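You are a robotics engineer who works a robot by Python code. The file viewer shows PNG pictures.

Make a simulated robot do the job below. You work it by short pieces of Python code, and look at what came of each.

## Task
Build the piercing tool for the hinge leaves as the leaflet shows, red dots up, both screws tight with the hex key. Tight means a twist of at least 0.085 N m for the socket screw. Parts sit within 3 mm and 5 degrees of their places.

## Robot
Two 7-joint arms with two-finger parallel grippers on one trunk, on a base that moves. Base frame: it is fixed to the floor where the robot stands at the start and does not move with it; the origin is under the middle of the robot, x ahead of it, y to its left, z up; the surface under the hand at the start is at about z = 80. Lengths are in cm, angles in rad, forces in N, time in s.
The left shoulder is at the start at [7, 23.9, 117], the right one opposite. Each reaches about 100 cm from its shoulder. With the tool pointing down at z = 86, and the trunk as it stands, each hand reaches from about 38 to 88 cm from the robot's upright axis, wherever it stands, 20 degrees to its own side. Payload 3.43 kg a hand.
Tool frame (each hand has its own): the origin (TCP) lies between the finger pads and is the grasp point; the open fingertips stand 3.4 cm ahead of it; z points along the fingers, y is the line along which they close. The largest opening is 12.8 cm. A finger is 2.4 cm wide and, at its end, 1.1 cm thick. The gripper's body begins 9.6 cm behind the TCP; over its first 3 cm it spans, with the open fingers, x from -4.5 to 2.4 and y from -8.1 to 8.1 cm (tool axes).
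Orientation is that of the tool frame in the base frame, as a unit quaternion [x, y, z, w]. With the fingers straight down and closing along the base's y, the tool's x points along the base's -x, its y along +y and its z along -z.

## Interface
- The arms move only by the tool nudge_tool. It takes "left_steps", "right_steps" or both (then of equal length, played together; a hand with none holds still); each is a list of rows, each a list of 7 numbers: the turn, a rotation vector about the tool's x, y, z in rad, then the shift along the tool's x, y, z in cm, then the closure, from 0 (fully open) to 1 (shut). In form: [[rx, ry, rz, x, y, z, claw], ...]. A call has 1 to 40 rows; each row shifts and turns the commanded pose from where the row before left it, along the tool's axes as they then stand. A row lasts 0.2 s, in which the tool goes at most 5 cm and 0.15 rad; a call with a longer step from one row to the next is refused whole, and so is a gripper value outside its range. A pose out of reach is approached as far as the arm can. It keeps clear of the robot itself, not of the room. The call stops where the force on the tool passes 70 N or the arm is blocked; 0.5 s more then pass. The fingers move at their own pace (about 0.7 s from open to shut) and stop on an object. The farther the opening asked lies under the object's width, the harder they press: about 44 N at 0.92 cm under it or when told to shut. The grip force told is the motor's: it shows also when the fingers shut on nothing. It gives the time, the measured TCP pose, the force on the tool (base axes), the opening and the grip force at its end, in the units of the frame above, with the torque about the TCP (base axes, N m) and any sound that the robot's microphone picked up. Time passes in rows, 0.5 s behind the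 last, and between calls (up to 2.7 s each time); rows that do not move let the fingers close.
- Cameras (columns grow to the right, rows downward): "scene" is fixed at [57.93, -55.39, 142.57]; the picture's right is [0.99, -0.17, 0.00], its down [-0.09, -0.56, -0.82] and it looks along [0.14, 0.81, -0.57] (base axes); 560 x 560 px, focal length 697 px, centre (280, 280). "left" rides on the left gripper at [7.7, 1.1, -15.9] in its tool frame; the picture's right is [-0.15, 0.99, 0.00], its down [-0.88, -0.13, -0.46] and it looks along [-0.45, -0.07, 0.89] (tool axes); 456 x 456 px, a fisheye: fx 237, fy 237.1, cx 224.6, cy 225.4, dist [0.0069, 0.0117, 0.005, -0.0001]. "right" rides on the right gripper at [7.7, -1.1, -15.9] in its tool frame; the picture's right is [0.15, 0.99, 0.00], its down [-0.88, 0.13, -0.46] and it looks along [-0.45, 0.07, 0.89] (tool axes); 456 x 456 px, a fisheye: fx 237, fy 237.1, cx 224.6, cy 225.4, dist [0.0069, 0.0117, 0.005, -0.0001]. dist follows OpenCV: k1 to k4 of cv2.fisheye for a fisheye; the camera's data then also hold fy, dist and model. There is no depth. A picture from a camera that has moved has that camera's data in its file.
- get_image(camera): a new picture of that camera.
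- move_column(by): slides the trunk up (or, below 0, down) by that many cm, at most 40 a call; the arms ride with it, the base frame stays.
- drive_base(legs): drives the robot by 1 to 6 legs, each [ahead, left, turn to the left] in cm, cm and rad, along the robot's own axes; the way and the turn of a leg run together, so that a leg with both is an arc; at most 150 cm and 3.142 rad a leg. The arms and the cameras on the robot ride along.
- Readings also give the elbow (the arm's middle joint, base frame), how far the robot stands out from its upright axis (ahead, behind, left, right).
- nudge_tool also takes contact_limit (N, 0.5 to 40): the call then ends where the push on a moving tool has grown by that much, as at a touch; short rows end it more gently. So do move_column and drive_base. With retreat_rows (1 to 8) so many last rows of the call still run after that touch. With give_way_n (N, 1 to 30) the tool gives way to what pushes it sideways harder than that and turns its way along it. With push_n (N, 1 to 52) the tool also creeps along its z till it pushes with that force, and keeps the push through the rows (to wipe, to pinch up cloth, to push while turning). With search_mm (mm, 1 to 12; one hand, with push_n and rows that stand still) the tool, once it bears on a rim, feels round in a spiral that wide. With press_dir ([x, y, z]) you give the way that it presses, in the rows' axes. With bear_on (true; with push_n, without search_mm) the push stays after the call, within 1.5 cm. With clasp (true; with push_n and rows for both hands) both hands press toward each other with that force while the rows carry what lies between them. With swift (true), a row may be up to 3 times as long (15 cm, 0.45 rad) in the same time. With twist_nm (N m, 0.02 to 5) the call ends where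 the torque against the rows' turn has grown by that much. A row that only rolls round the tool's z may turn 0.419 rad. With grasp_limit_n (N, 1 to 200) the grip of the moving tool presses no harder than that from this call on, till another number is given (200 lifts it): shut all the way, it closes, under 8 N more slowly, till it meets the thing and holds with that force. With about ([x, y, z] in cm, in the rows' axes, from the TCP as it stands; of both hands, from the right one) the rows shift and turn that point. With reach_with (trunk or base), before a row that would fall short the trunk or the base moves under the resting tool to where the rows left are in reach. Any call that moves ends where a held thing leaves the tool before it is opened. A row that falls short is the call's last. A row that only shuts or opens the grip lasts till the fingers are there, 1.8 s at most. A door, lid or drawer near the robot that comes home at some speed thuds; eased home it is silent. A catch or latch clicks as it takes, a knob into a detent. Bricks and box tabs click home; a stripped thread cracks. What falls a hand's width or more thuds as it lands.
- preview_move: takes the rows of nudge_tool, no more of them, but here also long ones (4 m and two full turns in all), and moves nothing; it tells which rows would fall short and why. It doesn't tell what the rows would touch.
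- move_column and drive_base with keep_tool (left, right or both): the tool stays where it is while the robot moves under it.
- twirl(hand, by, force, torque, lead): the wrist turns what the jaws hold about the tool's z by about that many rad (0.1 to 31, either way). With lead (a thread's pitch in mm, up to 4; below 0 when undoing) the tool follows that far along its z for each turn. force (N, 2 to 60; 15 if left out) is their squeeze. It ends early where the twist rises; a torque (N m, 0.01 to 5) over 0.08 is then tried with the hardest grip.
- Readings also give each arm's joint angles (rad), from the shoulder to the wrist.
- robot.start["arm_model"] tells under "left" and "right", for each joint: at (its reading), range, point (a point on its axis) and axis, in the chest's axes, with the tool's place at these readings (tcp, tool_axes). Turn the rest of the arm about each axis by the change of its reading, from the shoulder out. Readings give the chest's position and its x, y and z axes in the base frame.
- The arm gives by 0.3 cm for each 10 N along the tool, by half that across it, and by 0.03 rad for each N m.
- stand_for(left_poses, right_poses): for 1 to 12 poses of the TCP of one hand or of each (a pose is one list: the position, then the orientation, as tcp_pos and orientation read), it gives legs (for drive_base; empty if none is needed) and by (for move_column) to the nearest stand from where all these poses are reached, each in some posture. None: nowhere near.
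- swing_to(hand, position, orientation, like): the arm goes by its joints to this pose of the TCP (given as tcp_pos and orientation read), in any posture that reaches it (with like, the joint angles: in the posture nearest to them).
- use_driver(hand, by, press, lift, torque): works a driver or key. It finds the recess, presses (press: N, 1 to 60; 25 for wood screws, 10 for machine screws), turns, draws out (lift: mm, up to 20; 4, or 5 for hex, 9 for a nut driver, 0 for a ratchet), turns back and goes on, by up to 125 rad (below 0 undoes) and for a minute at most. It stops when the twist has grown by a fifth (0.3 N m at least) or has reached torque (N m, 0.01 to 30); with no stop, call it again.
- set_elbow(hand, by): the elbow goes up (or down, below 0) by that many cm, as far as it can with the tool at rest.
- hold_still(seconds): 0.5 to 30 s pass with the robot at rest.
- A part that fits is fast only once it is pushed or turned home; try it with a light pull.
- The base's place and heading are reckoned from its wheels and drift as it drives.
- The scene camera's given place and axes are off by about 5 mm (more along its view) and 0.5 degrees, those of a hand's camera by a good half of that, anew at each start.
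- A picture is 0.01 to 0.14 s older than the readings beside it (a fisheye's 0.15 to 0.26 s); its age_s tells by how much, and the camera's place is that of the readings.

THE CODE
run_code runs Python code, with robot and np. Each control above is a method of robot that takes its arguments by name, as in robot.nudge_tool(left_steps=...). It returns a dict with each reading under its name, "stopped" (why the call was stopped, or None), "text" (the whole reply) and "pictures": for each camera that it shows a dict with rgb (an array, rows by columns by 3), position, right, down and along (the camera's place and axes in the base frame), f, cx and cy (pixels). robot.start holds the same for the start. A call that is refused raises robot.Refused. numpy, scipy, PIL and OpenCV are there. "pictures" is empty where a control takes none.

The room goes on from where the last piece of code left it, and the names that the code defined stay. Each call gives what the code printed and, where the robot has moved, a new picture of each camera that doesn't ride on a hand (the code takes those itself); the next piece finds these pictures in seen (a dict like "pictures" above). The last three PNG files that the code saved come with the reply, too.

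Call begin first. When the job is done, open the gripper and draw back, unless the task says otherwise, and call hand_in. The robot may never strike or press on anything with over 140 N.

Request:
begin()

```text
The code runs in /workdir/runs/start0.
t: 0.0
left_tcp_pos: [53.24, 51.16, 107.88]
left_orientation: [0.0, 1.0, -0.001, -0.001]
left_wrist_force: [-0.4, 0.5, -0.7]
left_moment: [0.0, -0.01, 0.0]
left_finger_gap: 12.81
left_gripper_force: 0.0
left_joint angles: [-0.454, 2.155, 0.358, 1.723, 2.07, -1.344, 0.332]
left_elbow: [20.57, 59.05, 137.75]
right_tcp_pos: [70.29, -4.47, 114.78]
right_orientation: [0.001, 1.0, 0.0, 0.0]
right_wrist_force: [-0.9, 1.0, -0.8]
right_moment: [-0.01, 0.01, 0.02]
right_finger_gap: 12.75
right_gripper_force: 0.0
right_joint angles: [1.878, 0.192, -1.513, 1.087, -1.354, 1.808, -2.21]
right_elbow: [47.43, -28.79, 130.46]
trunk travel left (down, up): [-65.0, 29.0]
robot x, y, heading: [-0.01, 0.01, 0.003]
stands out: [75.6, 29.9, 67.6, 36.3]
chest position: [0.47, 0.21, 117.1]
chest axes: [[1.0, 0.0, -0.0041], [0.0, 1.0, -0.0017], [0.0041, 0.0017, 1.0]]
at 0 s; pictures: scene
```

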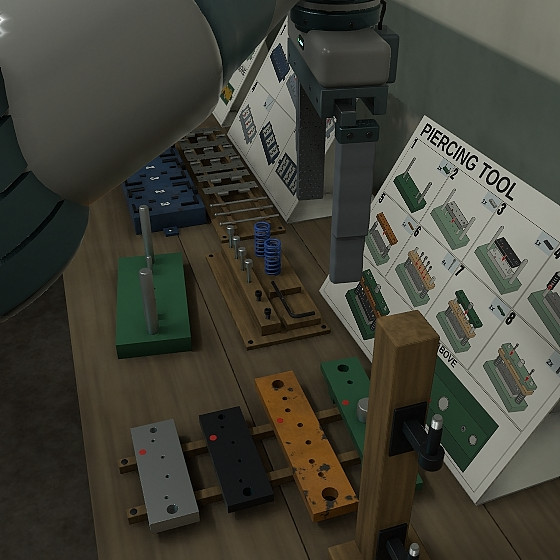

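```python
from PIL import Image
import json
def save(rgb,name,s=1):
    im=Image.fromarray(rgb)
    if s!=1: im=im.resize((int(im.width*s),int(im.height*s)),Image.LANCZOS)
    im.save(name)
print(robot.start.keys())
print(robot.start['arm_model'])
for c in ['left','right']:
    r=robot.get_image(camera=c)
    print(r['text'])
    p=r['pictures'][c]
    print({k:v for k,v in p.items() if k!='rgb'})
    save(p['rgb'],c+'.png',2)
save(robot.start['pictures']['scene']['rgb'],'scene.png',2)
```

```text
dict_keys(['stopped', 'text', 't', 'left_tcp_pos', 'left_orientation', 'left_wrist_force', 'left_moment', 'left_finger_gap', 'left_gripper_force', 'left_joint angles', 'left_elbow', 'right_tcp_pos', 'right_orientation', 'right_wrist_force', 'right_moment', 'right_finger_gap', 'right_gripper_force', 'right_joint angles', 'right_elbow', 'trunk travel left (down, up)', 'robot x, y, heading', 'stands out', 'chest position', 'chest axes', 'pictures', 'arm_model'])
{'left': {'at': [-0.45396, 2.15531, 0.35744, 1.72299, 2.06979, -1.3439, 0.33196], 'range': [[-1.15192, 2.96706], [-0.40143, 2.56563], [-2.56563, 2.56563], [0.03491, 2.51327], [-2.86234, 2.86234], [-2.00713, 2.00713], [-3.00197, 3.00197]], 'point': [[6.52, 16.13, 0.09], [6.52, 23.75, 0.1], [9.6, 34.45, 6.51], [19.96, 58.81, 20.98], [31.16, 57.99, 20.16], [52.28, 50.73, 15.15], [52.32, 50.74, 9.65]], 'axis': [[0.0, -1.0, -0.0017], [0.9005, 0.0007, -0.4348], [-0.2399, -0.8331, -0.4984], [-0.0246, 0.5184, -0.8548], [-0.9229, 0.3169, 0.2188], [-0.3257, -0.9455, -0.0043], [-0.0074, -0.002, 1.0]], 'slides': [False, False, False, False, False, False, False], 'tcp': [52.46, 50.78, -8.45], 'tool_axes': [[-1.0, -0.0003, -0.0074], [-0.0003, 1.0, 0.002], [0.0074, 0.002, -1.0]]}, 'right': {'at': [1.87867, 0.19181, -1.51355, 1.08751, -1.35385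, 1.80764, -2.20976], 'range': [[-1.15192, 2.96706], [-0.40143, 2.56563], [-2.56563, 2.56563], [0.03491, 2.51327], [-2.86234, 2.86234], [-2.00713, 2.00713], [-3.00197, 3.00197]], 'point': [[6.52, -16.53, 0.04], [6.52, -24.14, 0.02], [18.52, -26.6, 3.89], [47.08, -29.13, 13.29], [55.76, -22.78, 16.59], [69.02, -4.96, 22.11], [69.06, -4.94, 16.61]], 'axis': [[0.0, -1.0, -0.0017], [0.307, 0.0016, -0.9517], [0.9343, -0.1912, 0.301], [-0.3168, -0.0578, 0.9467], [0.579, 0.7788, 0.2413], [-0.8018, 0.5975, -0.0045], [0.0078, 0.0029, -1.0]], 'slides': [False, False, False, False, False, False, False], 'tcp': [69.2, -4.89, -1.49], 'tool_axes': [[-1.0, 0.0015, -0.0078], [0.0015, 1.0, 0.0029], [0.0078, 0.0029, -1.0]]}}
taken
{'position': array([ 45.63,  52.29, 123.78]), 'right': array([ 0.1463,  0.9893, -0.001 ]), 'down': array([ 0.8809, -0.1299,  0.4552]), 'along': array([ 0.4501, -0.0675, -0.8904]), 'f': 237.0, 'cx': 224.6, 'cy': 225.4, 'fy': 237.1, 'dist': array([ 0.0069,  0.0117,  0.005 , -0.0001]), 'model': 'fisheye', 'age_s': 0.196}
taken
{'position': array([ 62.48,  -5.68, 130.8 ]), 'right': array([-0.1455,  0.9893,  0.    ]), 'down': array([0.8812, 0.1296, 0.4546]), 'along': array([ 0.4498,  0.0662, -0.8907]), 'f': 237.0, 'cx': 224.6, 'cy': 225.4, 'fy': 237.1, 'dist': array([ 0.0069,  0.0117,  0.005 , -0.0001]), 'model': 'fisheye', 'age_s': 0.158}
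at 0 s; pictures: left.png, right.png, scene.png
```

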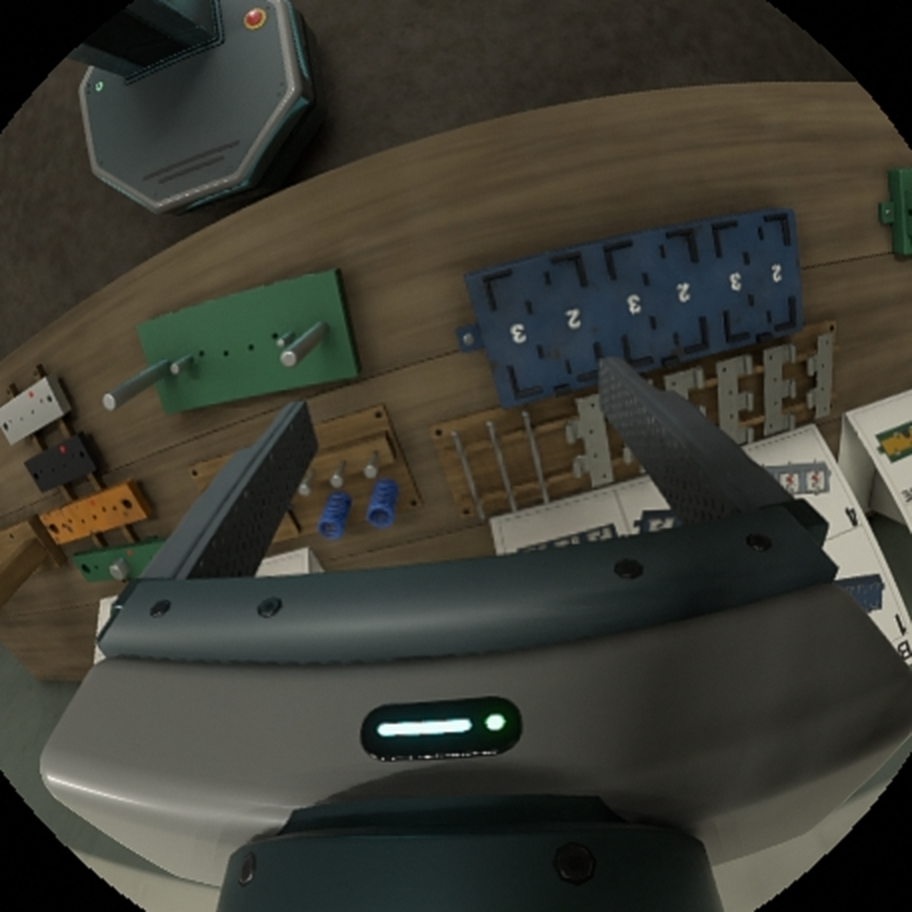

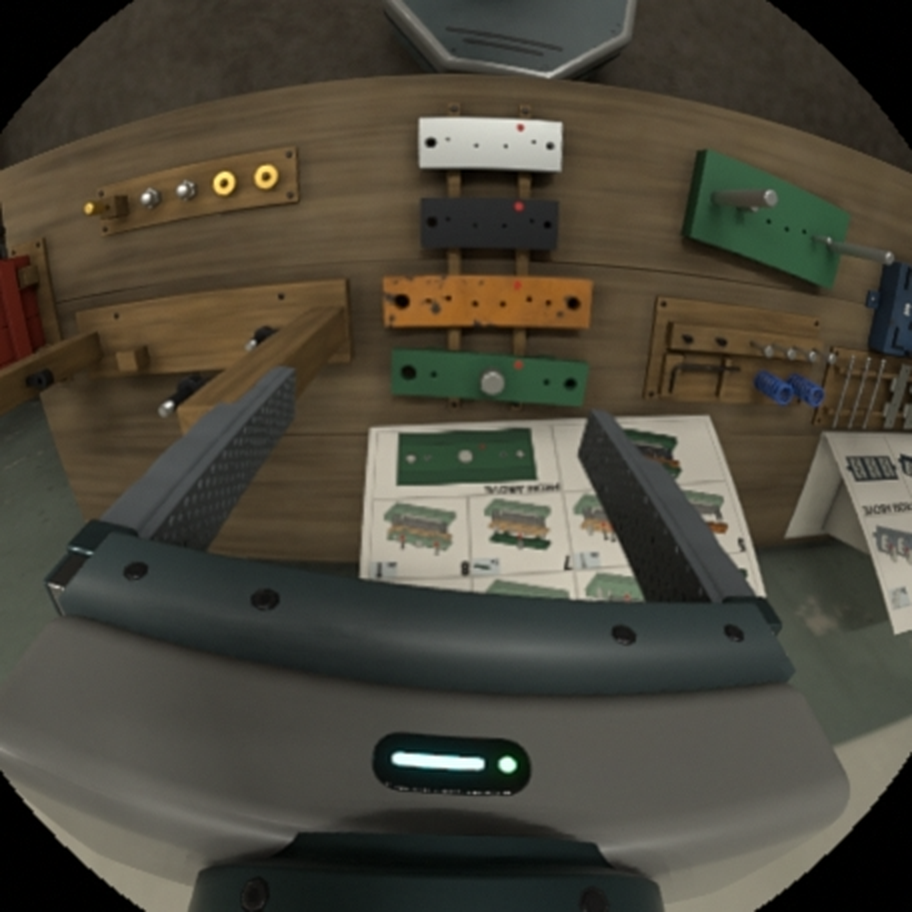

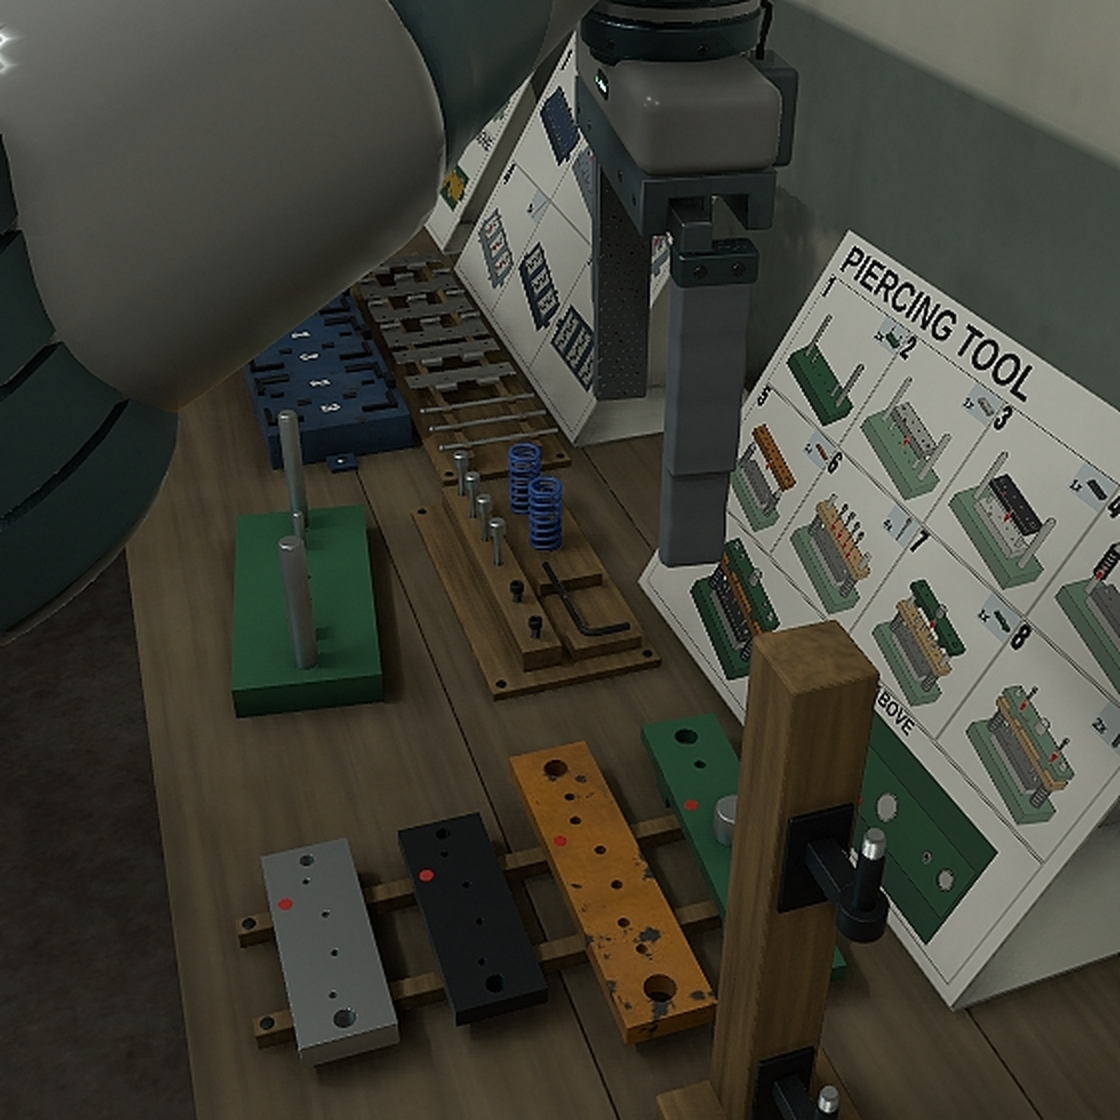

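```python
import cv2
from scipy.spatial.transform import Rotation as Rot
from scipy.optimize import least_squares
np.set_printoptions(precision=3,suppress=True,linewidth=160)
def camR(p):
    M=np.array([p['right'],p['down'],p['along']],float).T
    u,s,vt=np.linalg.svd(M); return u@vt
def ray(p,uv):
    u,v=uv
    x=(u-p['cx'])/p['f']; y=(v-p['cy'])/p.get('fy',p['f'])
    if p.get('model')=='fisheye':
        td=np.hypot(x,y); k=p['dist']; t=td
        for _ in range(20):
            t=td/(1+k[0]*t**2+k[1]*t**4+k[2]*t**6+k[3]*t**8)
        d=np.array([x/max(td,1e-9)*np.sin(t),y/max(td,1e-9)*np.sin(t),np.cos(t)])
    else:
        d=np.array([x,y,1.]); d/=np.linalg.norm(d)
    return np.array(p['position'],float),camR(p)@d
def proj(p,X):
    X=np.asarray(X,float); c=(X-np.array(p['position']))@camR(p)
    if p.get('model')=='fisheye':
        r=np.hypot(c[...,0],c[...,1]); t=np.arctan2(r,c[...,2]); k=p['dist']
        td=t*(1+k[0]*t**2+k[1]*t**4+k[2]*t**6+k[3]*t**8); s=td/np.maximum(r,1e-9)
        return np.stack([p['cx']+p['f']*c[...,0]*s,p['cy']+p['fy']*c[...,1]*s],-1)
    return np.stack([p['cx']+p['f']*c[...,0]/c[...,2],p['cy']+p['f']*c[...,1]/c[...,2]],-1)
def onz(p,uv,z):
    o,d=ray(p,uv); return o+d*(z-o[2])/d[2]
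def tri(obs):
    A=np.zeros((3,3));b=np.zeros(3)
    for p,uv in obs:
        o,d=ray(p,uv); M=np.eye(3)-np.outer(d,d); A+=M;b+=M@o
    X=np.linalg.solve(A,b)
    return X,[np.round(proj(p,X)-np.array(uv),1) for p,uv in obs]
S0=robot.start['pictures']['scene']
L0=robot.get_image(camera='left')['pictures']['left']
R0=robot.get_image(camera='right')['pictures']['right']
h=lambda a:(a[0]/2-.25,a[1]/2-.25)
print('post near top',tri([(S0,h((291,542))),(R0,h((770,198))),(L0,h((109,402)))]))
print('post far top',tri([(S0,h((288,413))),(R0,h((889,258))),(L0,h((289,358)))]))
print('red grey',tri([(S0,h((285,904))),(R0,h((520,128))),(L0,h((31,395)))]))
print('red black',tri([(S0,h((426,876))),(R0,h((519,207))),(L0,h((63,450)))]))
print('red orange',tri([(S0,h((560,841))),(R0,h((517,286)))]))
print('red green',tri([(S0,h((691,805))),(R0,h((518,365)))]))
print('wood post top corner',tri([(S0,h((750,636))),(R0,h((181,410)))]))
for n,uv in [('leaf bl',(640,582)),('leaf br',(955,1008))]: print(n,onz(S0,h(uv),80))
print(tri([(S0,h((640,582))),(R0,h((709,416)))]),tri([(S0,h((955,1008))),(R0,h((369,427)))]))
```

```text
post near top (array([52.873, 21.73 , 92.01 ]), [array([-1.6, -0.2]), array([-0.4,  0.3]), array([0.3, 0.6])])
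post far top (array([52.774, 39.582, 91.929]), [array([-1.5, -0.3]), array([-0.5,  0. ]), array([0.5, 1.1])])
red grey (array([51.403, -0.467, 82.484]), [array([-1.1,  0.1]), array([-0. ,  0.4]), array([0. , 0.1])])
red black (array([59.4  ,  0.753, 82.033]), [array([-0.8, -0.1]), array([-0.2,  0.4]), array([ 0. , -0.1])])
red orange (array([67.426,  1.947, 82.243]), [array([-0.6,  0.1]), array([-0.1,  0.4])])
red green (array([75.795,  3.673, 82.12 ]), [array([-0.6,  0.2]), array([-0.1,  0.3])])
wood post top corner (array([ 71.458, -17.286, 111.841]), [array([ 3.1, -1.5]), array([ 0.3, -2.6])])
leaf bl [78.432 29.894 80.   ]
leaf br [ 86.829 -11.519  80.   ]
(array([78.551, 30.733, 79.363]), [array([-0.5,  0.2]), array([-0.1,  0.3])]) (array([ 86.435, -11.805,  80.31 ]), [array([-2. ,  0.9]), array([-0.1,  1. ])])
at 0 s; pictures: none, as the robot has not moved
```

```python
ST=dict(robot.start)
def upd(r):
    for k,v in r.items():
        if k not in('pictures',): ST[k]=v
    return r
def pose(hn): return np.array(ST[hn+'_tcp_pos'],float),Rot.from_quat(ST[hn+'_orientation'])
DOWN=Rot.from_quat([0,1,0,0])
def ori(yaw=0,pitch=0,roll=0):
    # degrees; yaw about base z; pitch>0 points fingers forward (+x)
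    return Rot.from_euler('z',yaw,degrees=True)*Rot.from_euler('y',-pitch,degrees=True)*Rot.from_euler('x',roll,degrees=True)*DOWN
CL={'left':0.,'right':0.}
def mkrows(p0,R0_,p1,R1,claw,step=3.0,astep=0.12,nmin=1):
    dv=(R0_.inv()*R1).as_rotvec(); dp=np.array(p1,float)-p0
    n=max(nmin,int(np.ceil(np.linalg.norm(dp)/step)),int(np.ceil(np.linalg.norm(dv)/astep)))
    rows=[];Rc=R0_
    for i in range(n):
        rows.append([*(dv/n),*(Rc.inv().apply(dp/n)),claw]); Rc=Rc*Rot.from_rotvec(dv/n)
    return [[float(x) for x in r] for r in rows]
def brief(hn,r=None):
    p,R=pose(hn); z=R.apply([0,0,1]); y=R.apply([0,1,0])
    print(hn,'t',ST['t'],'p',p,'z',z,'yaw %.2f'%np.degrees(np.arctan2(-y[0],y[1])),'F',ST[hn+'_wrist_force'],'M',ST[hn+'_moment'],'gap',ST[hn+'_finger_gap'],'gf',ST[hn+'_gripper_force'],'stop',ST.get('stopped'))
def nud(hn,rows,**kw):
    r=upd(robot.nudge_tool(**{hn+'_steps':rows},**kw)); CL[hn]=rows[-1][6]; return r
def goto(hn,p=None,R=None,claw=None,step=3.0,astep=0.12,q=False,**kw):
    p0,R0_=pose(hn)
    if p is None:p=p0
    if R is None:R=R0_
    if claw is None: claw=CL[hn]
    rows=mkrows(p0,R0_,p,R,claw,step,astep)
    assert len(rows)<=40,len(rows)
    r=nud(hn,rows,**kw)
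    if not q: brief(hn)
    return r
def preview(hn,p,R):
    p0,R0_=pose(hn)
    r=robot.preview_move(**{hn+'_steps':mkrows(p0,R0_,p,R,CL[hn])}); print(r['text'])
PIC={}
def snap(cam,name=None,s=2,rot=False):
    p=robot.get_image(camera=cam)['pictures'][cam]
    if cam!='scene': p['tcp']=pose(cam)
    if name:
        PIC[name]=p
        if s: save(p['rgb'][::-1,::-1].copy() if rot else p['rgb'],name+'.png',s)
    return p
preview('right',[68,8,108],ori(10,50))
r=goto('right',[68,8,108],ori(10,50))
print(r['text'])
snap('right','lf1',2.5,rot=True);
```

```text
every row is in reach
right t 2.9 p [ 67.65   7.98 108.02] z [ 0.753  0.135 -0.644] yaw 10.22 F [0.0, -0.8, 1.3] M [0.0, -0.04, -0.01] gap 12.75 gf 0.1 stop None
t: 2.9
left_tcp_pos: [53.24, 51.14, 107.89]
left_orientation: [0.0, 1.0, -0.001, -0.001]
left_wrist_force: [0.9, 0.5, 0.2]
left_moment: [0.0, -0.02, 0.01]
left_finger_gap: 12.81
left_gripper_force: 0.2
left_joint angles: [-0.456, 2.157, 0.358, 1.721, 2.072, -1.344, 0.332]
left_elbow: [20.59, 59.29, 137.78]
right_tcp_pos: [67.65, 7.98, 108.02]
right_orientation: [-0.081, 0.903, 0.037, 0.42]
right_wrist_force: [0.0, -0.8, 1.3]
right_moment: [0.0, -0.04, -0.01]
right_finger_gap: 12.75
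right_gripper_force: 0.1
right_joint angles: [1.826, 0.194, -1.693, 1.857, -2.234, 1.395, -1.538]
right_elbow: [48.51, -28.93, 127.15]
right joints allow a turn about the tool's z of: [5.236, -2.094]
trunk travel left (down, up): [-65.0, 29.0]
robot x, y, heading: [-0.01, 0.01, 0.003]
stands out: [72.3, 29.9, 67.6, 35.0]
chest position: [0.44, 0.22, 117.1]
chest axes: [[1.0, 0.0, -0.0038], [0.0, 1.0, -0.0018], [0.0038, 0.0018, 1.0]]
at 3 s; pictures: scene, lf1.png
```

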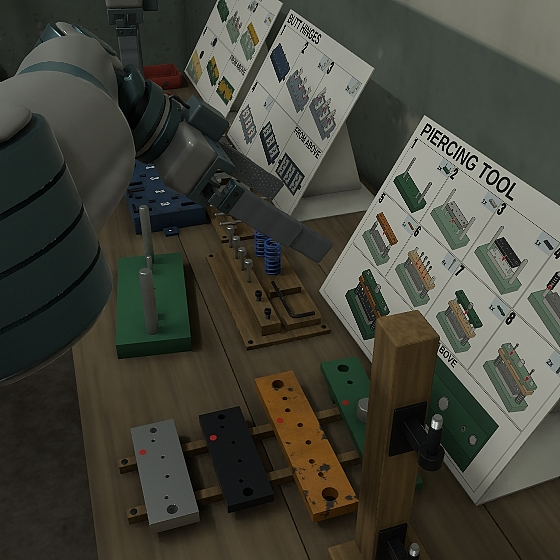

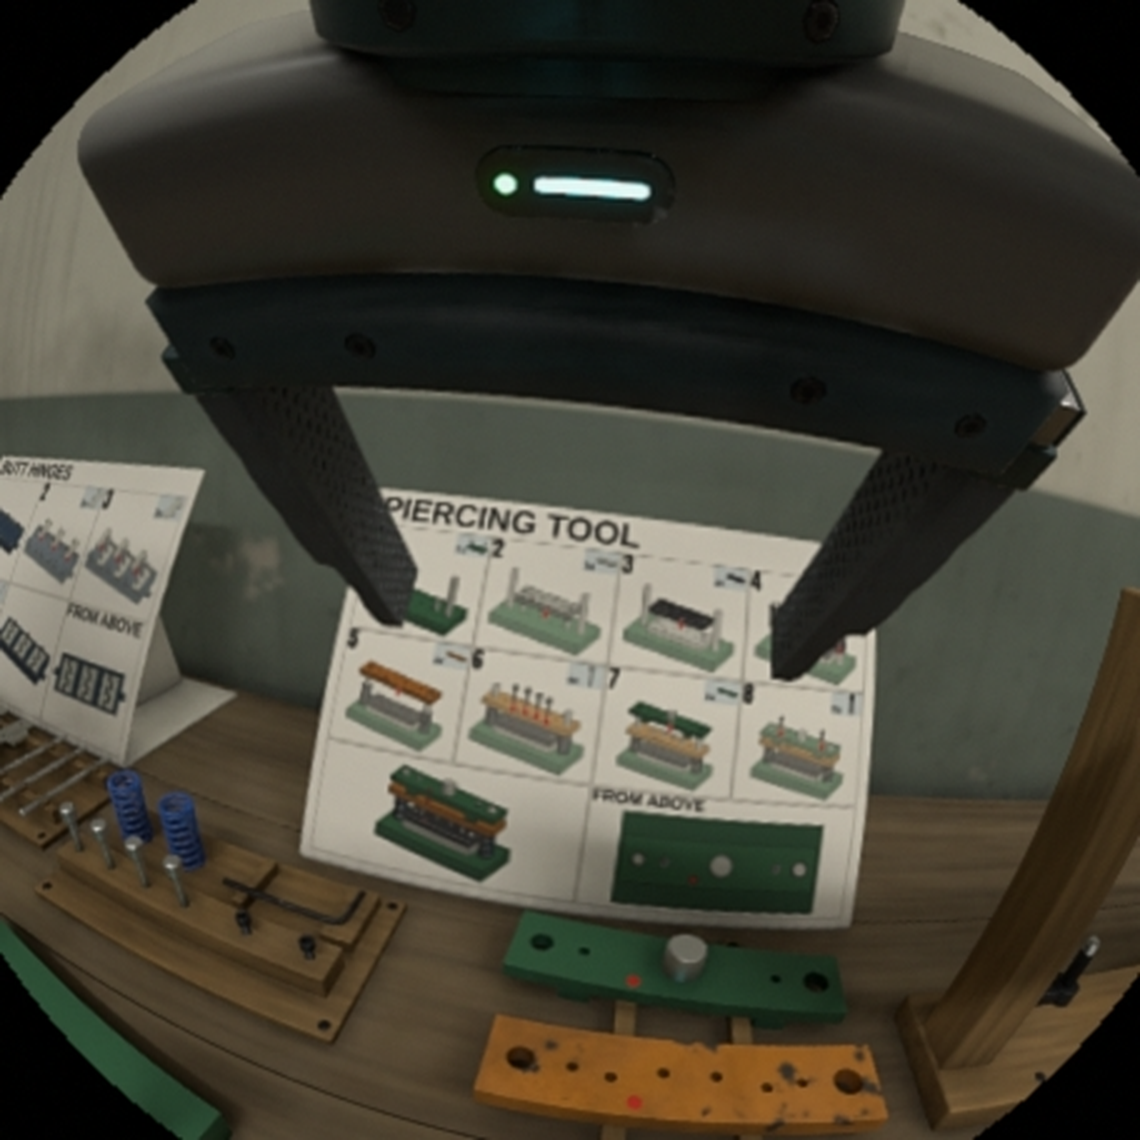

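```python
bl=np.array([78.5,30.3,80]);br=np.array([86.6,-11.6,80]);e=(br-bl)/np.linalg.norm(br-bl)
o,d=ray(S0,h((848,231))); tl=o+d*((bl-o)@e)/(d@e); print(tl,np.linalg.norm(tl-bl))
up=(tl-bl)/np.linalg.norm(tl-bl); nrm=np.cross(e,up); print(up,nrm)
LF=(bl,e,up,nrm)
def rectify(p,O,ex,ey,w,hh,ppc,interp=cv2.INTER_CUBIC):
    u,v=np.meshgrid(np.arange(int(w*ppc))/ppc,np.arange(int(hh*ppc))/ppc)
    X=np.asarray(O,float)+u[...,None]*np.asarray(ex,float)+v[...,None]*np.asarray(ey,float)
    uv=proj(p,X).astype(np.float32)
    return cv2.remap(p['rgb'],uv[...,0],uv[...,1],interp)
save(rectify(seen['scene'],bl+up*36-e*1,e,-up,45,37,28),'lfs.png')
```

```text
[ 93.103  33.123 106.108] 30.047411088565454
[0.486 0.094 0.869] [-0.853 -0.165  0.495]
at 3 s; pictures: lfs.png
```

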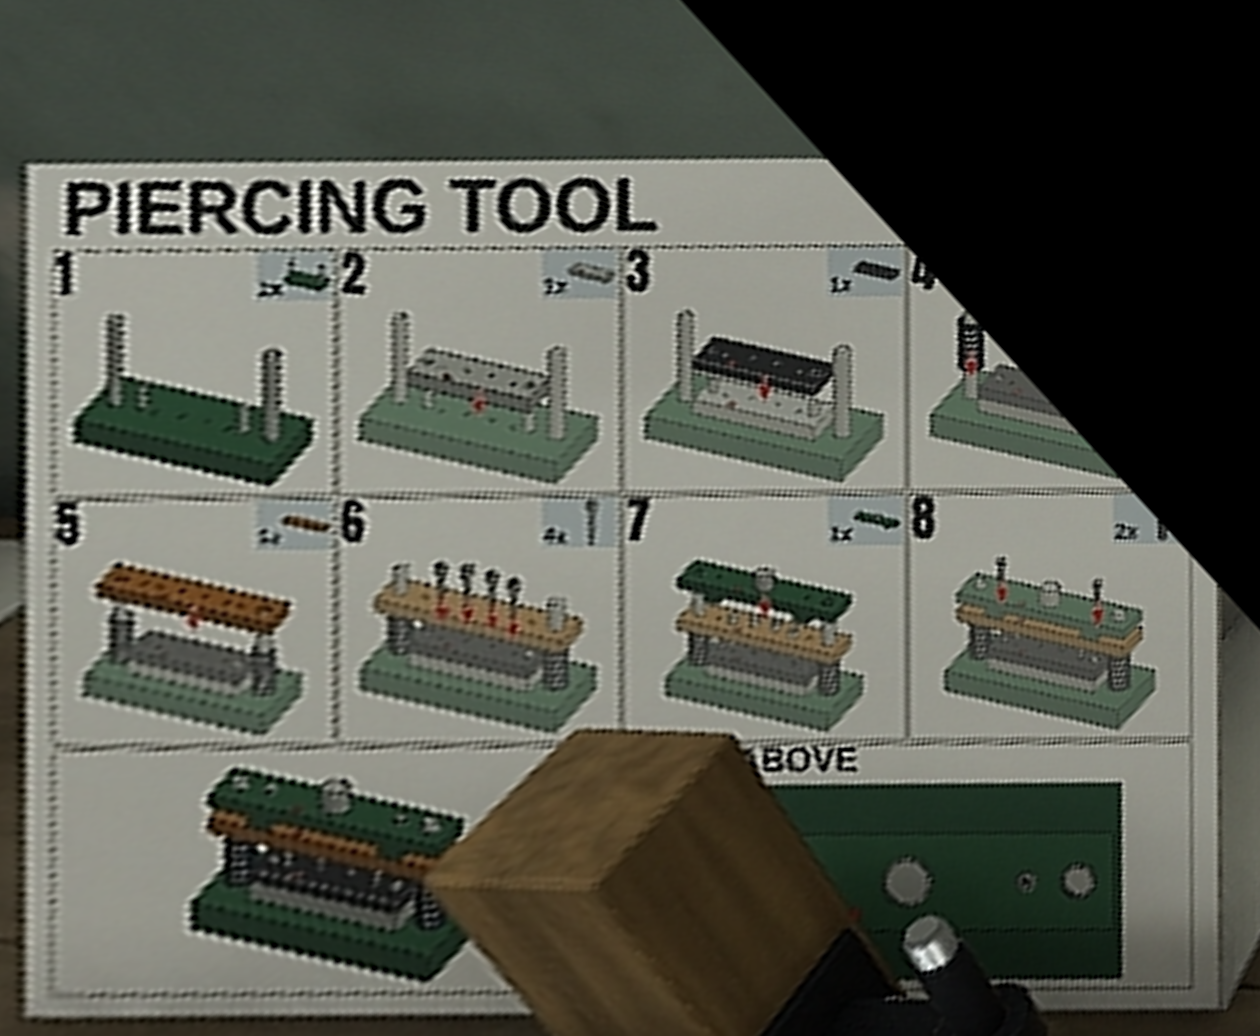

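```python
for i,(a,b) in enumerate([(31,20),(13,20)]):
    P=bl+e*a+up*b+nrm*7.5
    print(P)
    goto('right',P,ori(11,60))
    robot.hold_still(seconds=0.5)
    p=snap('right','lfc%d'%i,0)
    save(rectify(p,bl+up*29+e*(a-13),e,-up,26,29,40),'lfr%d.png'%i)
```

```text
[ 87.705   0.506 101.09 ]
right t 5.1 p [ 87.92   0.24 101.34] z [ 0.852  0.159 -0.5  ] yaw 10.59 F [-0.6, 0.2, 0.0] M [-0.01, 0.01, 0.0] gap 12.75 gf 0.1 stop None
[ 84.289  18.178 101.09 ]
right t 7.8 p [ 83.85  18.17 100.93] z [ 0.85   0.165 -0.5  ] yaw 11.00 F [0.8, 0.1, 0.0] M [0.04, 0.01, 0.04] gap 12.75 gf 0.0 stop None
at 8 s; pictures: scene, lfr0.png, lfr1.png
```

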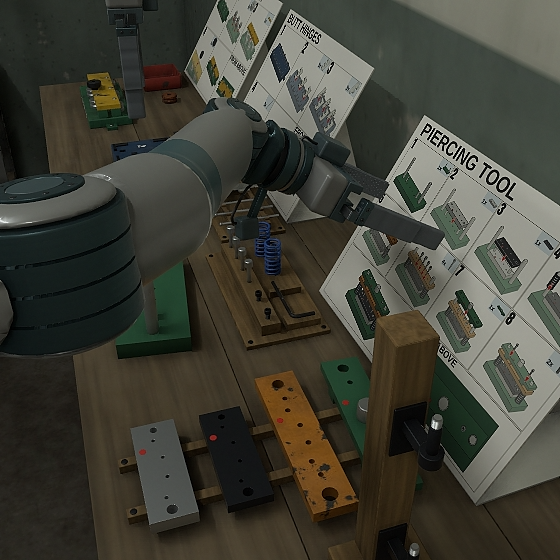

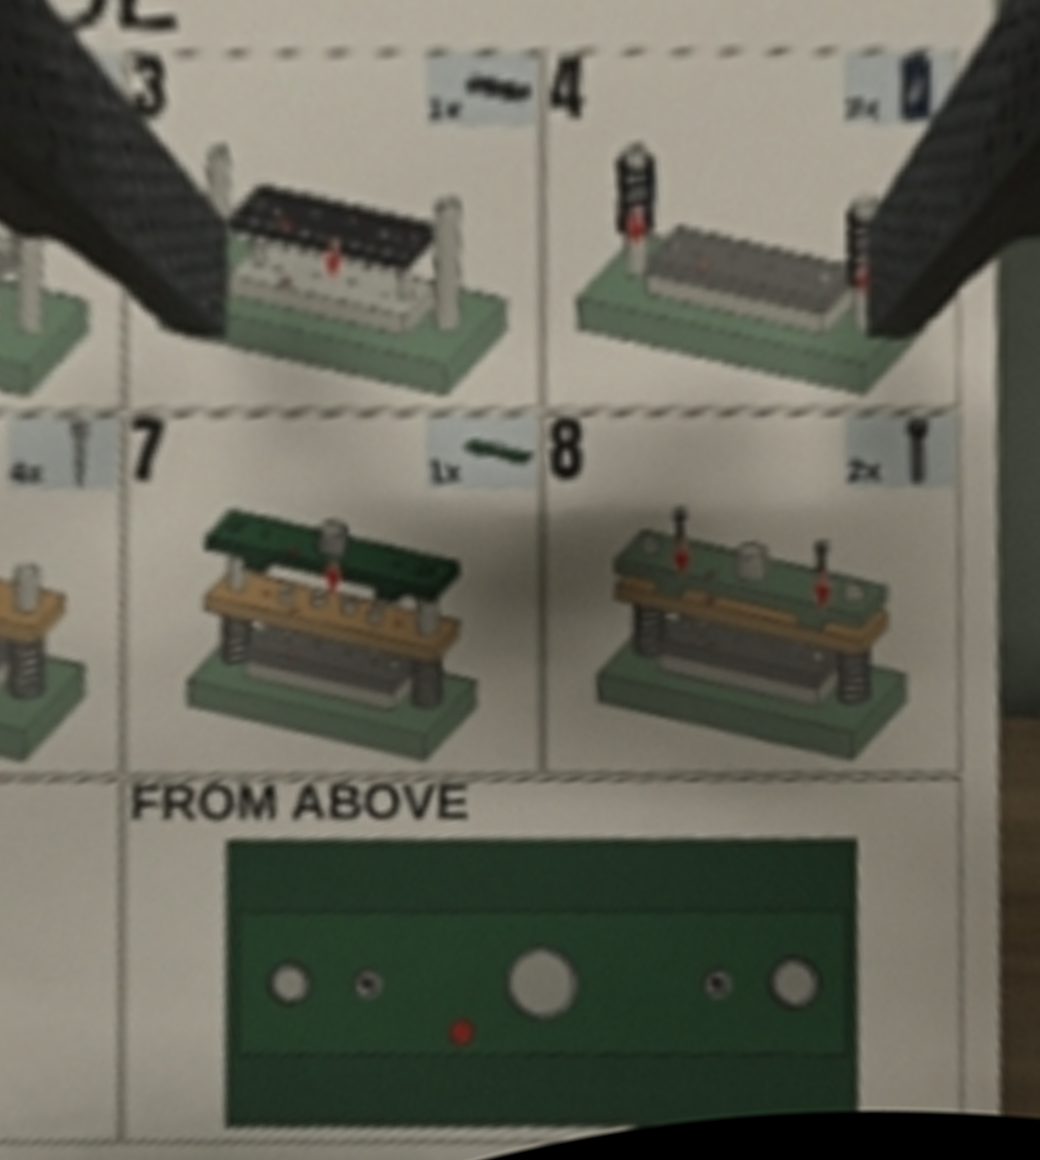

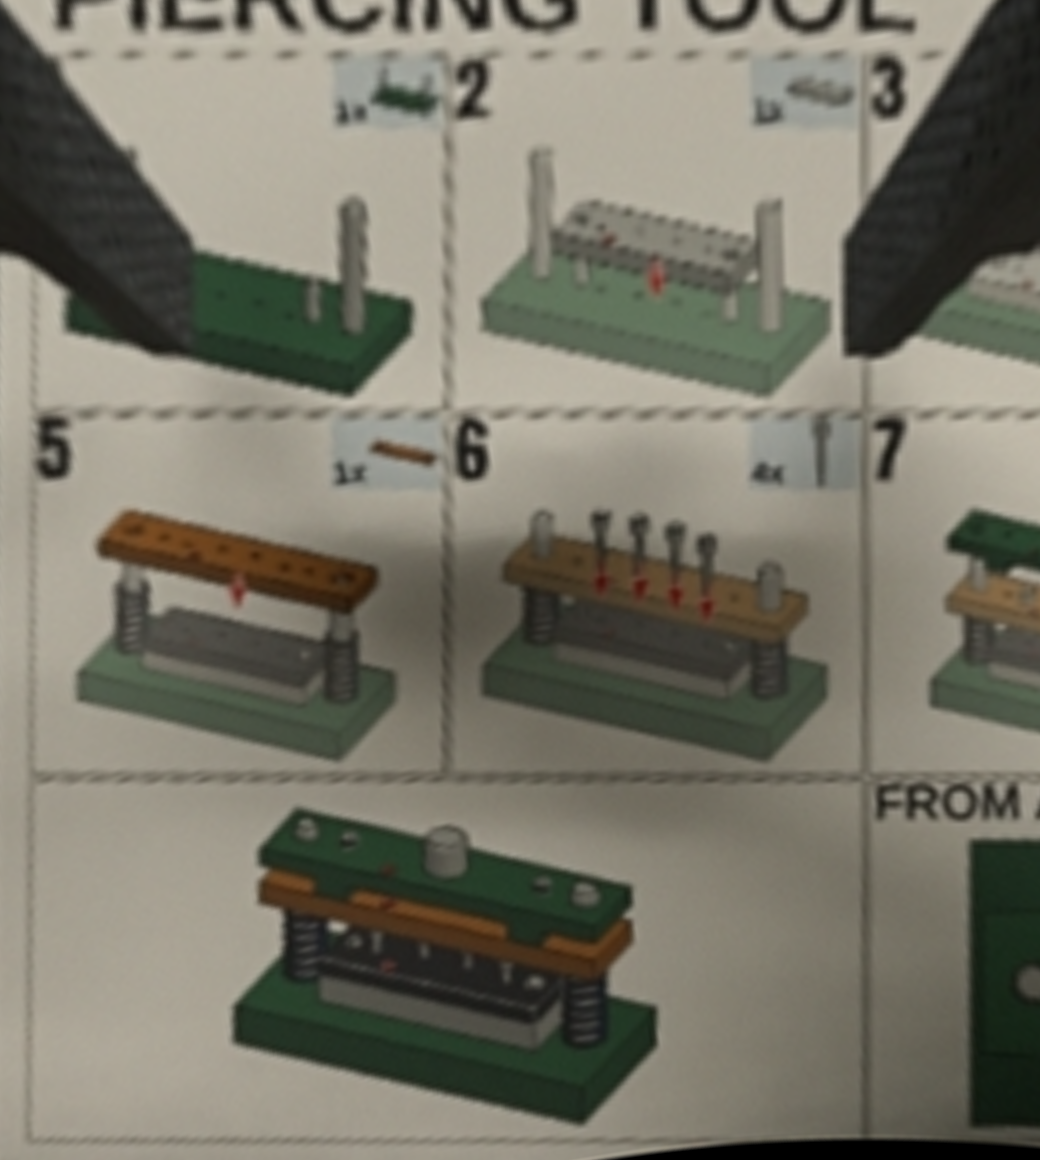

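```python
goto('right',[70,10,113],ori(10,40))
goto('right',[50,-25,118],ori(0,0))
goto('right',[42,-36,112],ori(0,0))
goto('left',[53,30.6,102],ori(-90))
print(ST['left_joint angles'],ST['left_elbow'])
robot.hold_still(seconds=0.5)
snap('left','b0',2.5);
```

```text
right t 10.4 p [ 70.15  10.14 113.  ] z [ 0.633  0.115 -0.766] yaw 10.45 F [0.0, 0.5, -0.7] M [0.02, 0.02, -0.03] gap 12.75 gf 0.0 stop None
right t 13.7 p [ 49.89 -25.27 117.98] z [ 0.002  0.002 -1.   ] yaw 0.00 F [0.6, -0.1, -0.1] M [0.02, 0.0, 0.01] gap 12.75 gf 0.0 stop None
right t 15.3 p [ 41.79 -35.83 111.92] z [ 0.002  0.002 -1.   ] yaw 0.11 F [0.1, 0.0, 0.6] M [-0.01, 0.0, 0.03] gap 12.75 gf 0.1 stop None
left t 19.4 p [ 52.98  30.4  102.03] z [ 0.001  0.001 -1.   ] yaw -89.68 F [-0.3, 0.5, 0.3] M [-0.01, 0.0, -0.01] gap 12.81 gf 0.1 stop None
[-0.766, 2.344, 0.702, 2.021, 1.976, -1.162, -0.668] [30.74, 53.21, 137.82]
at 20 s; pictures: scene, b0.png
```

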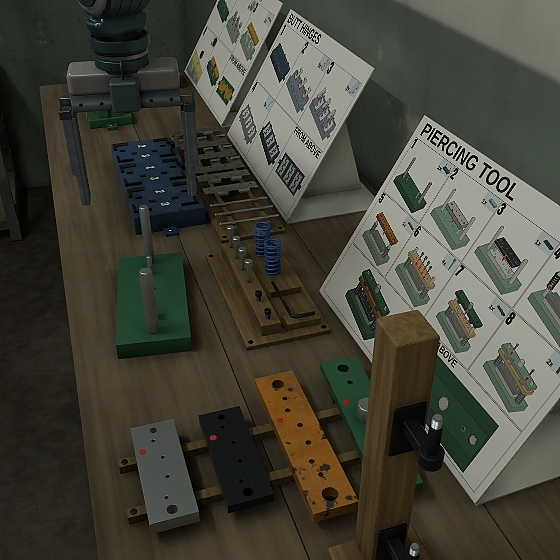

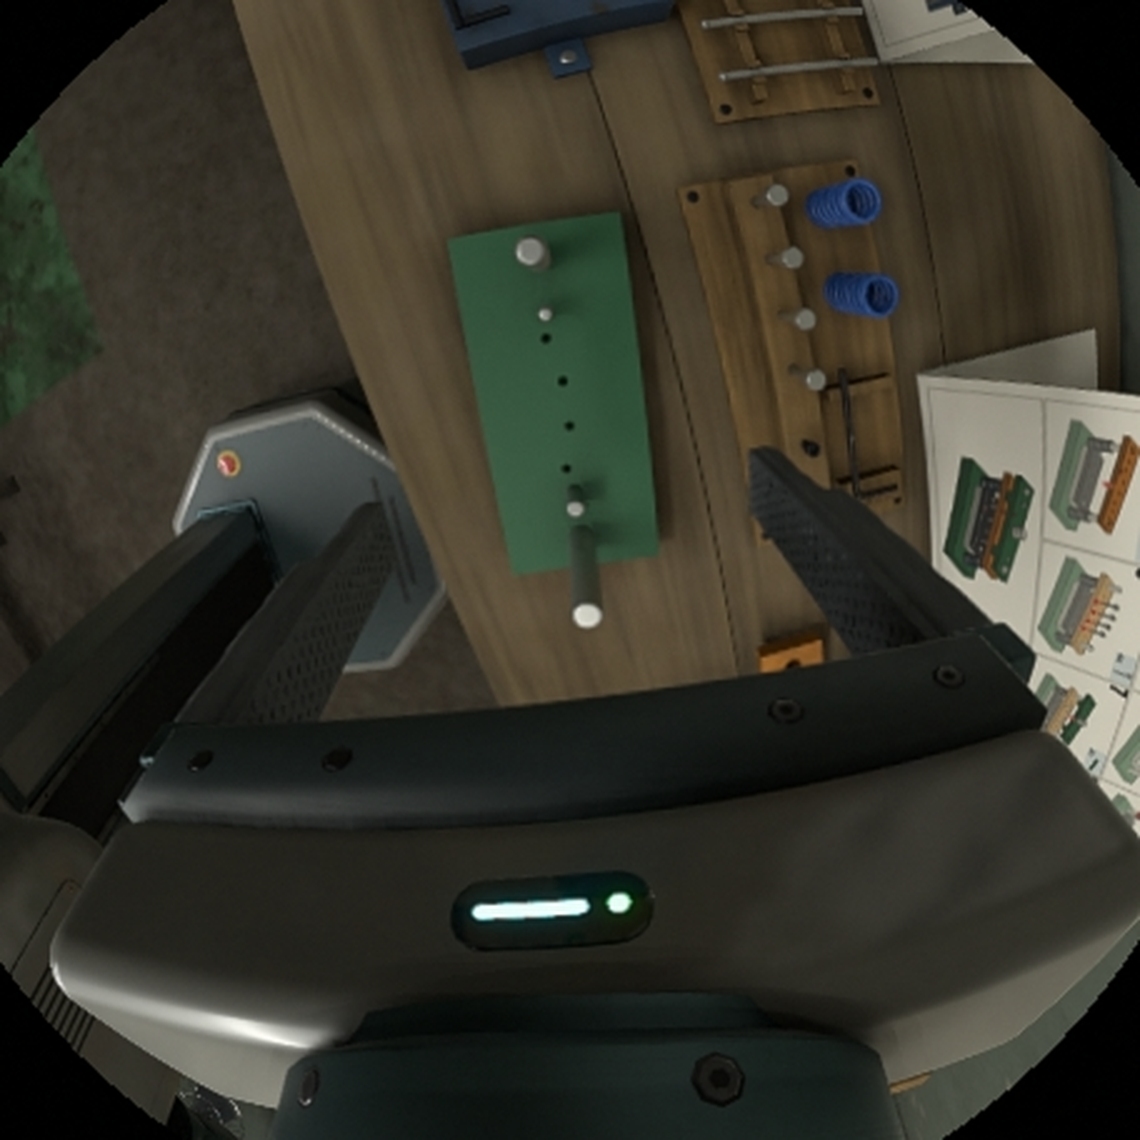

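```python
views=[('b1',[57,24,98.5],ori(-90)),('b2',[60,38,99],ori(-45)),('b3',[62,31,98.5],ori(0)),('b4',[56,35,98.5],ori(45)),('b5',[53,36,98.5],ori(90)),('b6',[62,27,99],ori(90,0,0)),('b7',[52,31,99],ori(0,20))]
for n,P,R in views:
    goto('left',P,R)
    upd(robot.hold_still(seconds=0.6))
    snap('left',n,0)
    print(ST['left_joint angles'])
def sheet(names,fn,s=1,cols=3,crop=None):
    ims=[(PIC[n]['rgb'] if isinstance(n,str) else n) for n in names]
    if crop: ims=[i[crop[1]:crop[3],crop[0]:crop[2]] for i in ims]
    while len(ims)%cols: ims.append(ims[0]*0)
    save(np.vstack([np.hstack(ims[i:i+cols]) for i in range(0,len(ims),cols)]),fn,s)
sheet(['b%d'%i for i in range(8)],'sh.png',1.2,3,(0,0,456,320))
```

```text
left t 21.0 p [56.83 23.9  98.41] z [ 0.001  0.004 -1.   ] yaw -90.16 F [0.7, 0.0, 0.0] M [-0.05, 0.06, 0.0] gap 12.81 gf 0.0 stop None
[-0.909, 2.522, 0.749, 1.922, 1.983, -1.063, -0.604]
left t 24.2 p [59.98 38.24 99.02] z [-0.003 -0.003 -1.   ] yaw -45.18 F [0.2, 0.2, 0.0] M [-0.02, 0.0, 0.03] gap 12.81 gf 0.1 stop None
[-0.838, 2.354, 0.583, 1.737, 2.042, -1.121, -0.201]
left t 27.6 p [62.18 31.02 98.67] z [-0.002  0.    -1.   ] yaw -0.23 F [0.0, 0.7, 1.0] M [-0.01, -0.01, -0.01] gap 12.81 gf 0.0 stop None
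[-0.913, 2.485, 0.661, 1.709, 2.068, -1.094, 0.688]
left t 30.2 p [56.09 35.07 98.24] z [ 0.003 -0.001 -1.   ] yaw 45.28 F [0.0, 0.3, -0.2] M [-0.02, -0.01, 0.01] gap 12.81 gf 0.0 stop None
[-0.768, 2.382, 0.511, 1.908, 2.016, -1.026, 1.506]
left t 32.8 p [52.7  35.94 98.51] z [ 0.001  0.001 -1.   ] yaw 89.84 F [0.0, -0.8, 0.1] M [0.01, 0.03, -0.02] gap 12.81 gf 0.0 stop None
[-0.675, 2.363, 0.421, 2.007, 2.009, -0.99, 2.302]
left t 35.0 p [62.02 27.04 99.  ] z [ 0.001 -0.001 -1.   ] yaw 90.16 F [-0.3, 0.3, 0.0] M [-0.01, 0.0, -0.02] gap 12.81 gf 0.1 stop None
[-0.946, 2.519, 0.749, 1.735, 2.044, -1.115, 2.365]
left t 39.0 p [52.14 30.96 99.02] z [ 0.343 -0.001 -0.939] yaw 0.21 F [0.5, -0.3, 0.5] M [-0.01, 0.01, -0.02] gap 12.81 gf 0.0 stop None
[-0.761, 2.197, 0.674, 2.316, 1.415, -1.014, 1.3]
at 40 s; pictures: scene, sh.png
```

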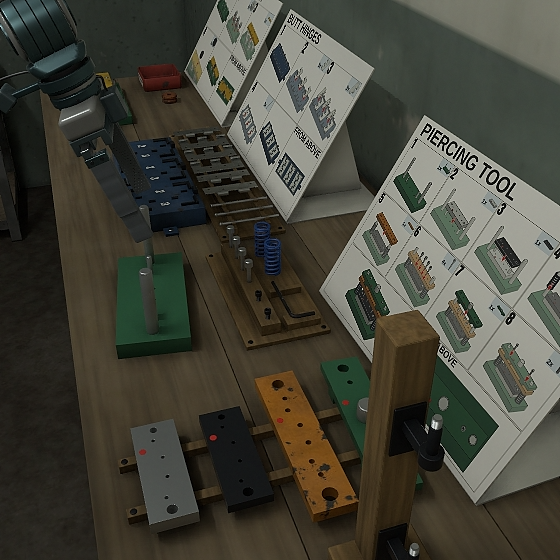

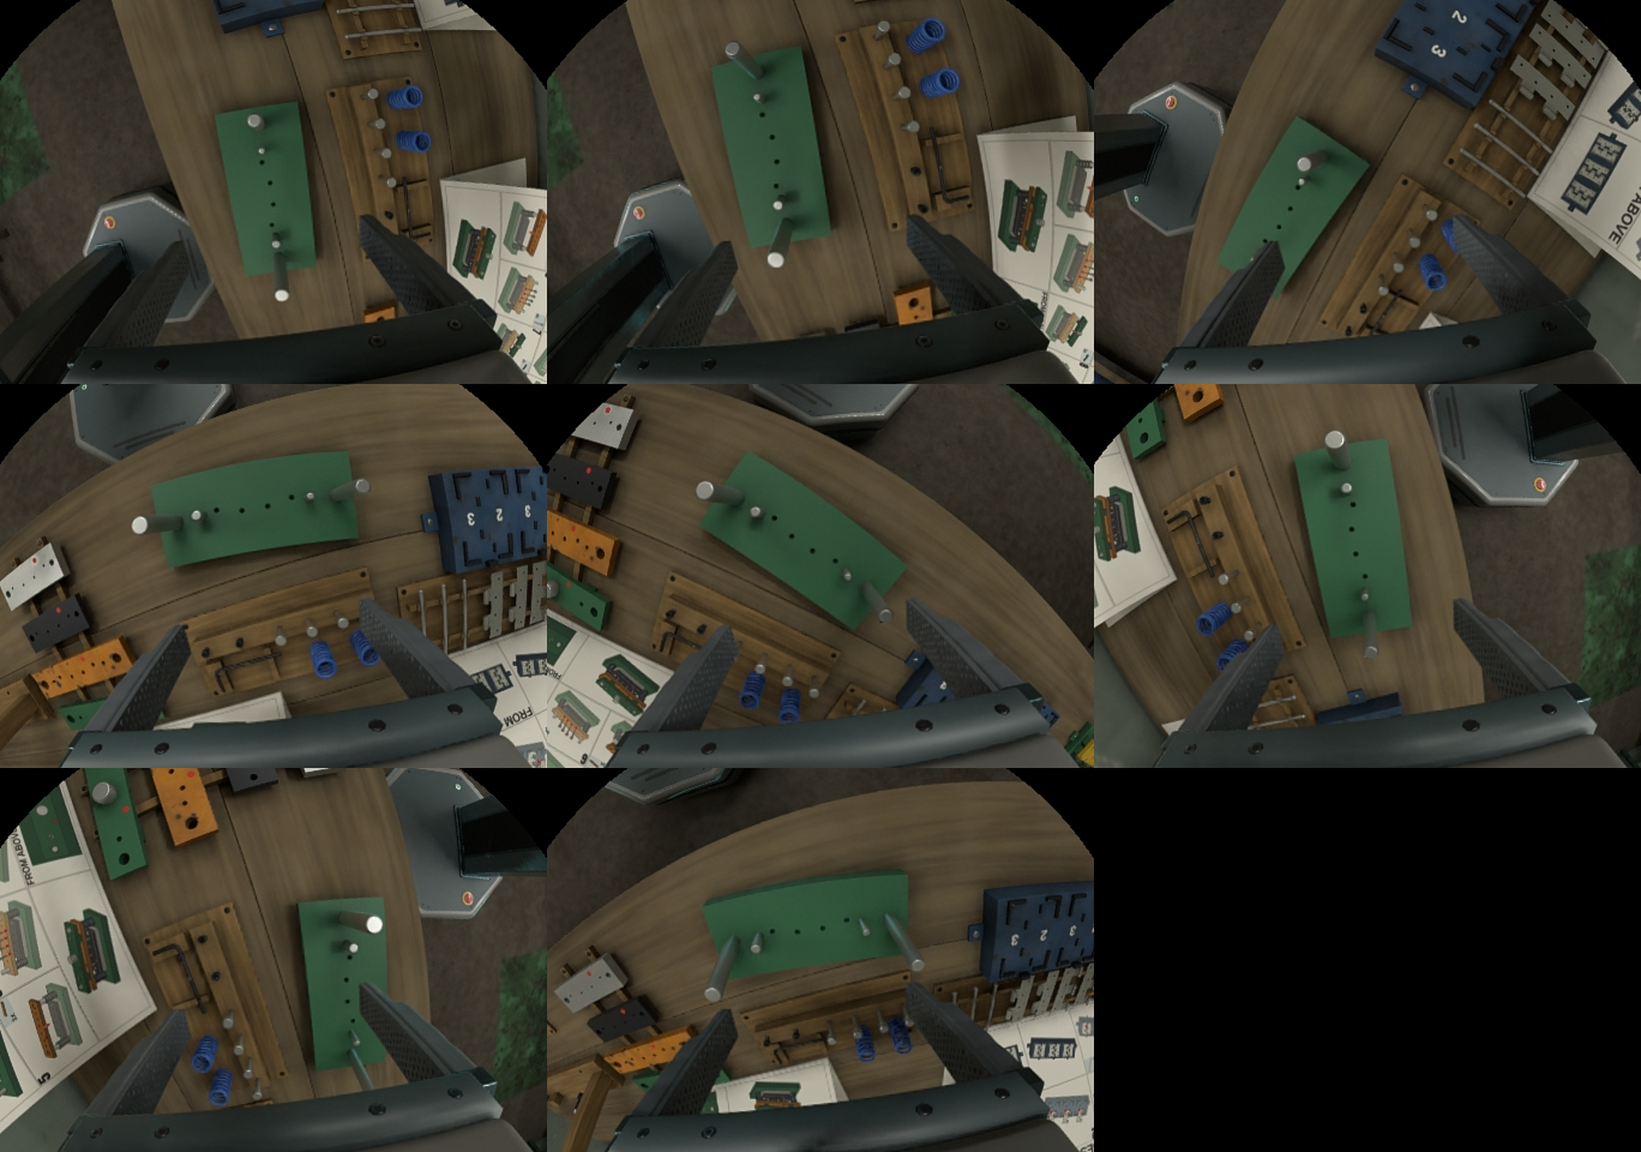

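```python
goto('left',[54,20,102],ori(0))
views=[('p0',[58,-2,95],ori(0)),('p1',[70,0,95],ori(0)),('p2',[72,-2,94],ori(-79)),('p3',[64,-4,92],ori(-79)),('p4',[54,-6,92],ori(-79)),('p5',[54,2,92],ori(45)),('p6',[57,3,92],ori(100))]
for n,P,R in views:
    goto('left',P,R)
    upd(robot.hold_still(seconds=0.6))
    snap('left',n,0)
    print(ST['left_joint angles'])
sheet(['p%d'%i for i in range(7)],'sh.png',1.2,3,(0,0,456,320))
```

```text
left t 41.0 p [ 54.09  19.5  102.03] z [-0.006  0.006 -1.   ] yaw 0.11 F [-0.1, 1.0, -0.3] M [0.0, -0.04, 0.02] gap 12.81 gf 0.1 stop None
left t 42.2 p [ 54.86  14.44 100.31] z [-0.002  0.    -1.   ] yaw -0.11 F [-0.4, 0.0, 0.9] M [-0.02, -0.03, -0.03] gap 12.81 gf 0.0 stop None
[-1.155, 2.559, 1.206, 1.953, 1.848, -1.33, 1.271]
left t 43.6 p [ 55.    14.34 100.3 ] z [-0.002  0.    -1.   ] yaw -0.11 F [-1.3, 0.2, 0.0] M [0.01, 0.01, 0.03] gap 12.81 gf 0.1 stop None
[-1.155, 2.56, 1.204, 1.948, 1.848, -1.33, 1.267]
left t 44.6 p [ 55.04  14.3  100.33] z [-0.002  0.002 -1.   ] yaw -0.57 F [-1.0, 0.2, 0.5] M [0.04, 0.02, 0.0] gap 12.81 gf 0.1 stop None
[-1.155, 2.562, 1.206, 1.946, 1.85, -1.332, 1.258]
left t 46.5 p [ 55.03  14.34 100.31] z [ 0.002 -0.006 -1.   ] yaw -0.92 F [0.1, -1.0, -0.6] M [0.0, 0.0, -0.01] gap 12.81 gf 0.0 stop None
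[-1.157, 2.557, 1.204, 1.948, 1.847, -1.325, 1.25]
left t 47.9 p [ 54.95  14.2  100.19] z [ 0.002 -0.006 -1.   ] yaw -1.95 F [0.5, -0.3, -0.5] M [-0.02, -0.02, -0.01] gap 12.81 gf 0.1 stop None
[-1.159, 2.56, 1.206, 1.95, 1.847, -1.325, 1.237]
left t 49.0 p [ 54.99  14.04 100.11] z [ 0.006 -0.012 -1.   ] yaw -1.61 F [-0.3, 0.1, -0.3] M [-0.01, 0.02, -0.02] gap 12.81 gf 0.1 stop None
[-1.159, 2.555, 1.206, 1.957, 1.84, -1.314, 1.25]
left t 50.2 p [54.87 14.01 99.99] z [ 0.008 -0.014 -1.   ] yaw 0.46 F [-0.2, 0.4, -0.7] M [-0.01, -0.02, -0.04] gap 12.81 gf 0.1 stop None
[-1.157, 2.56, 1.199, 1.955, 1.841, -1.309, 1.283]
at 51 s; pictures: scene, sh.png
```

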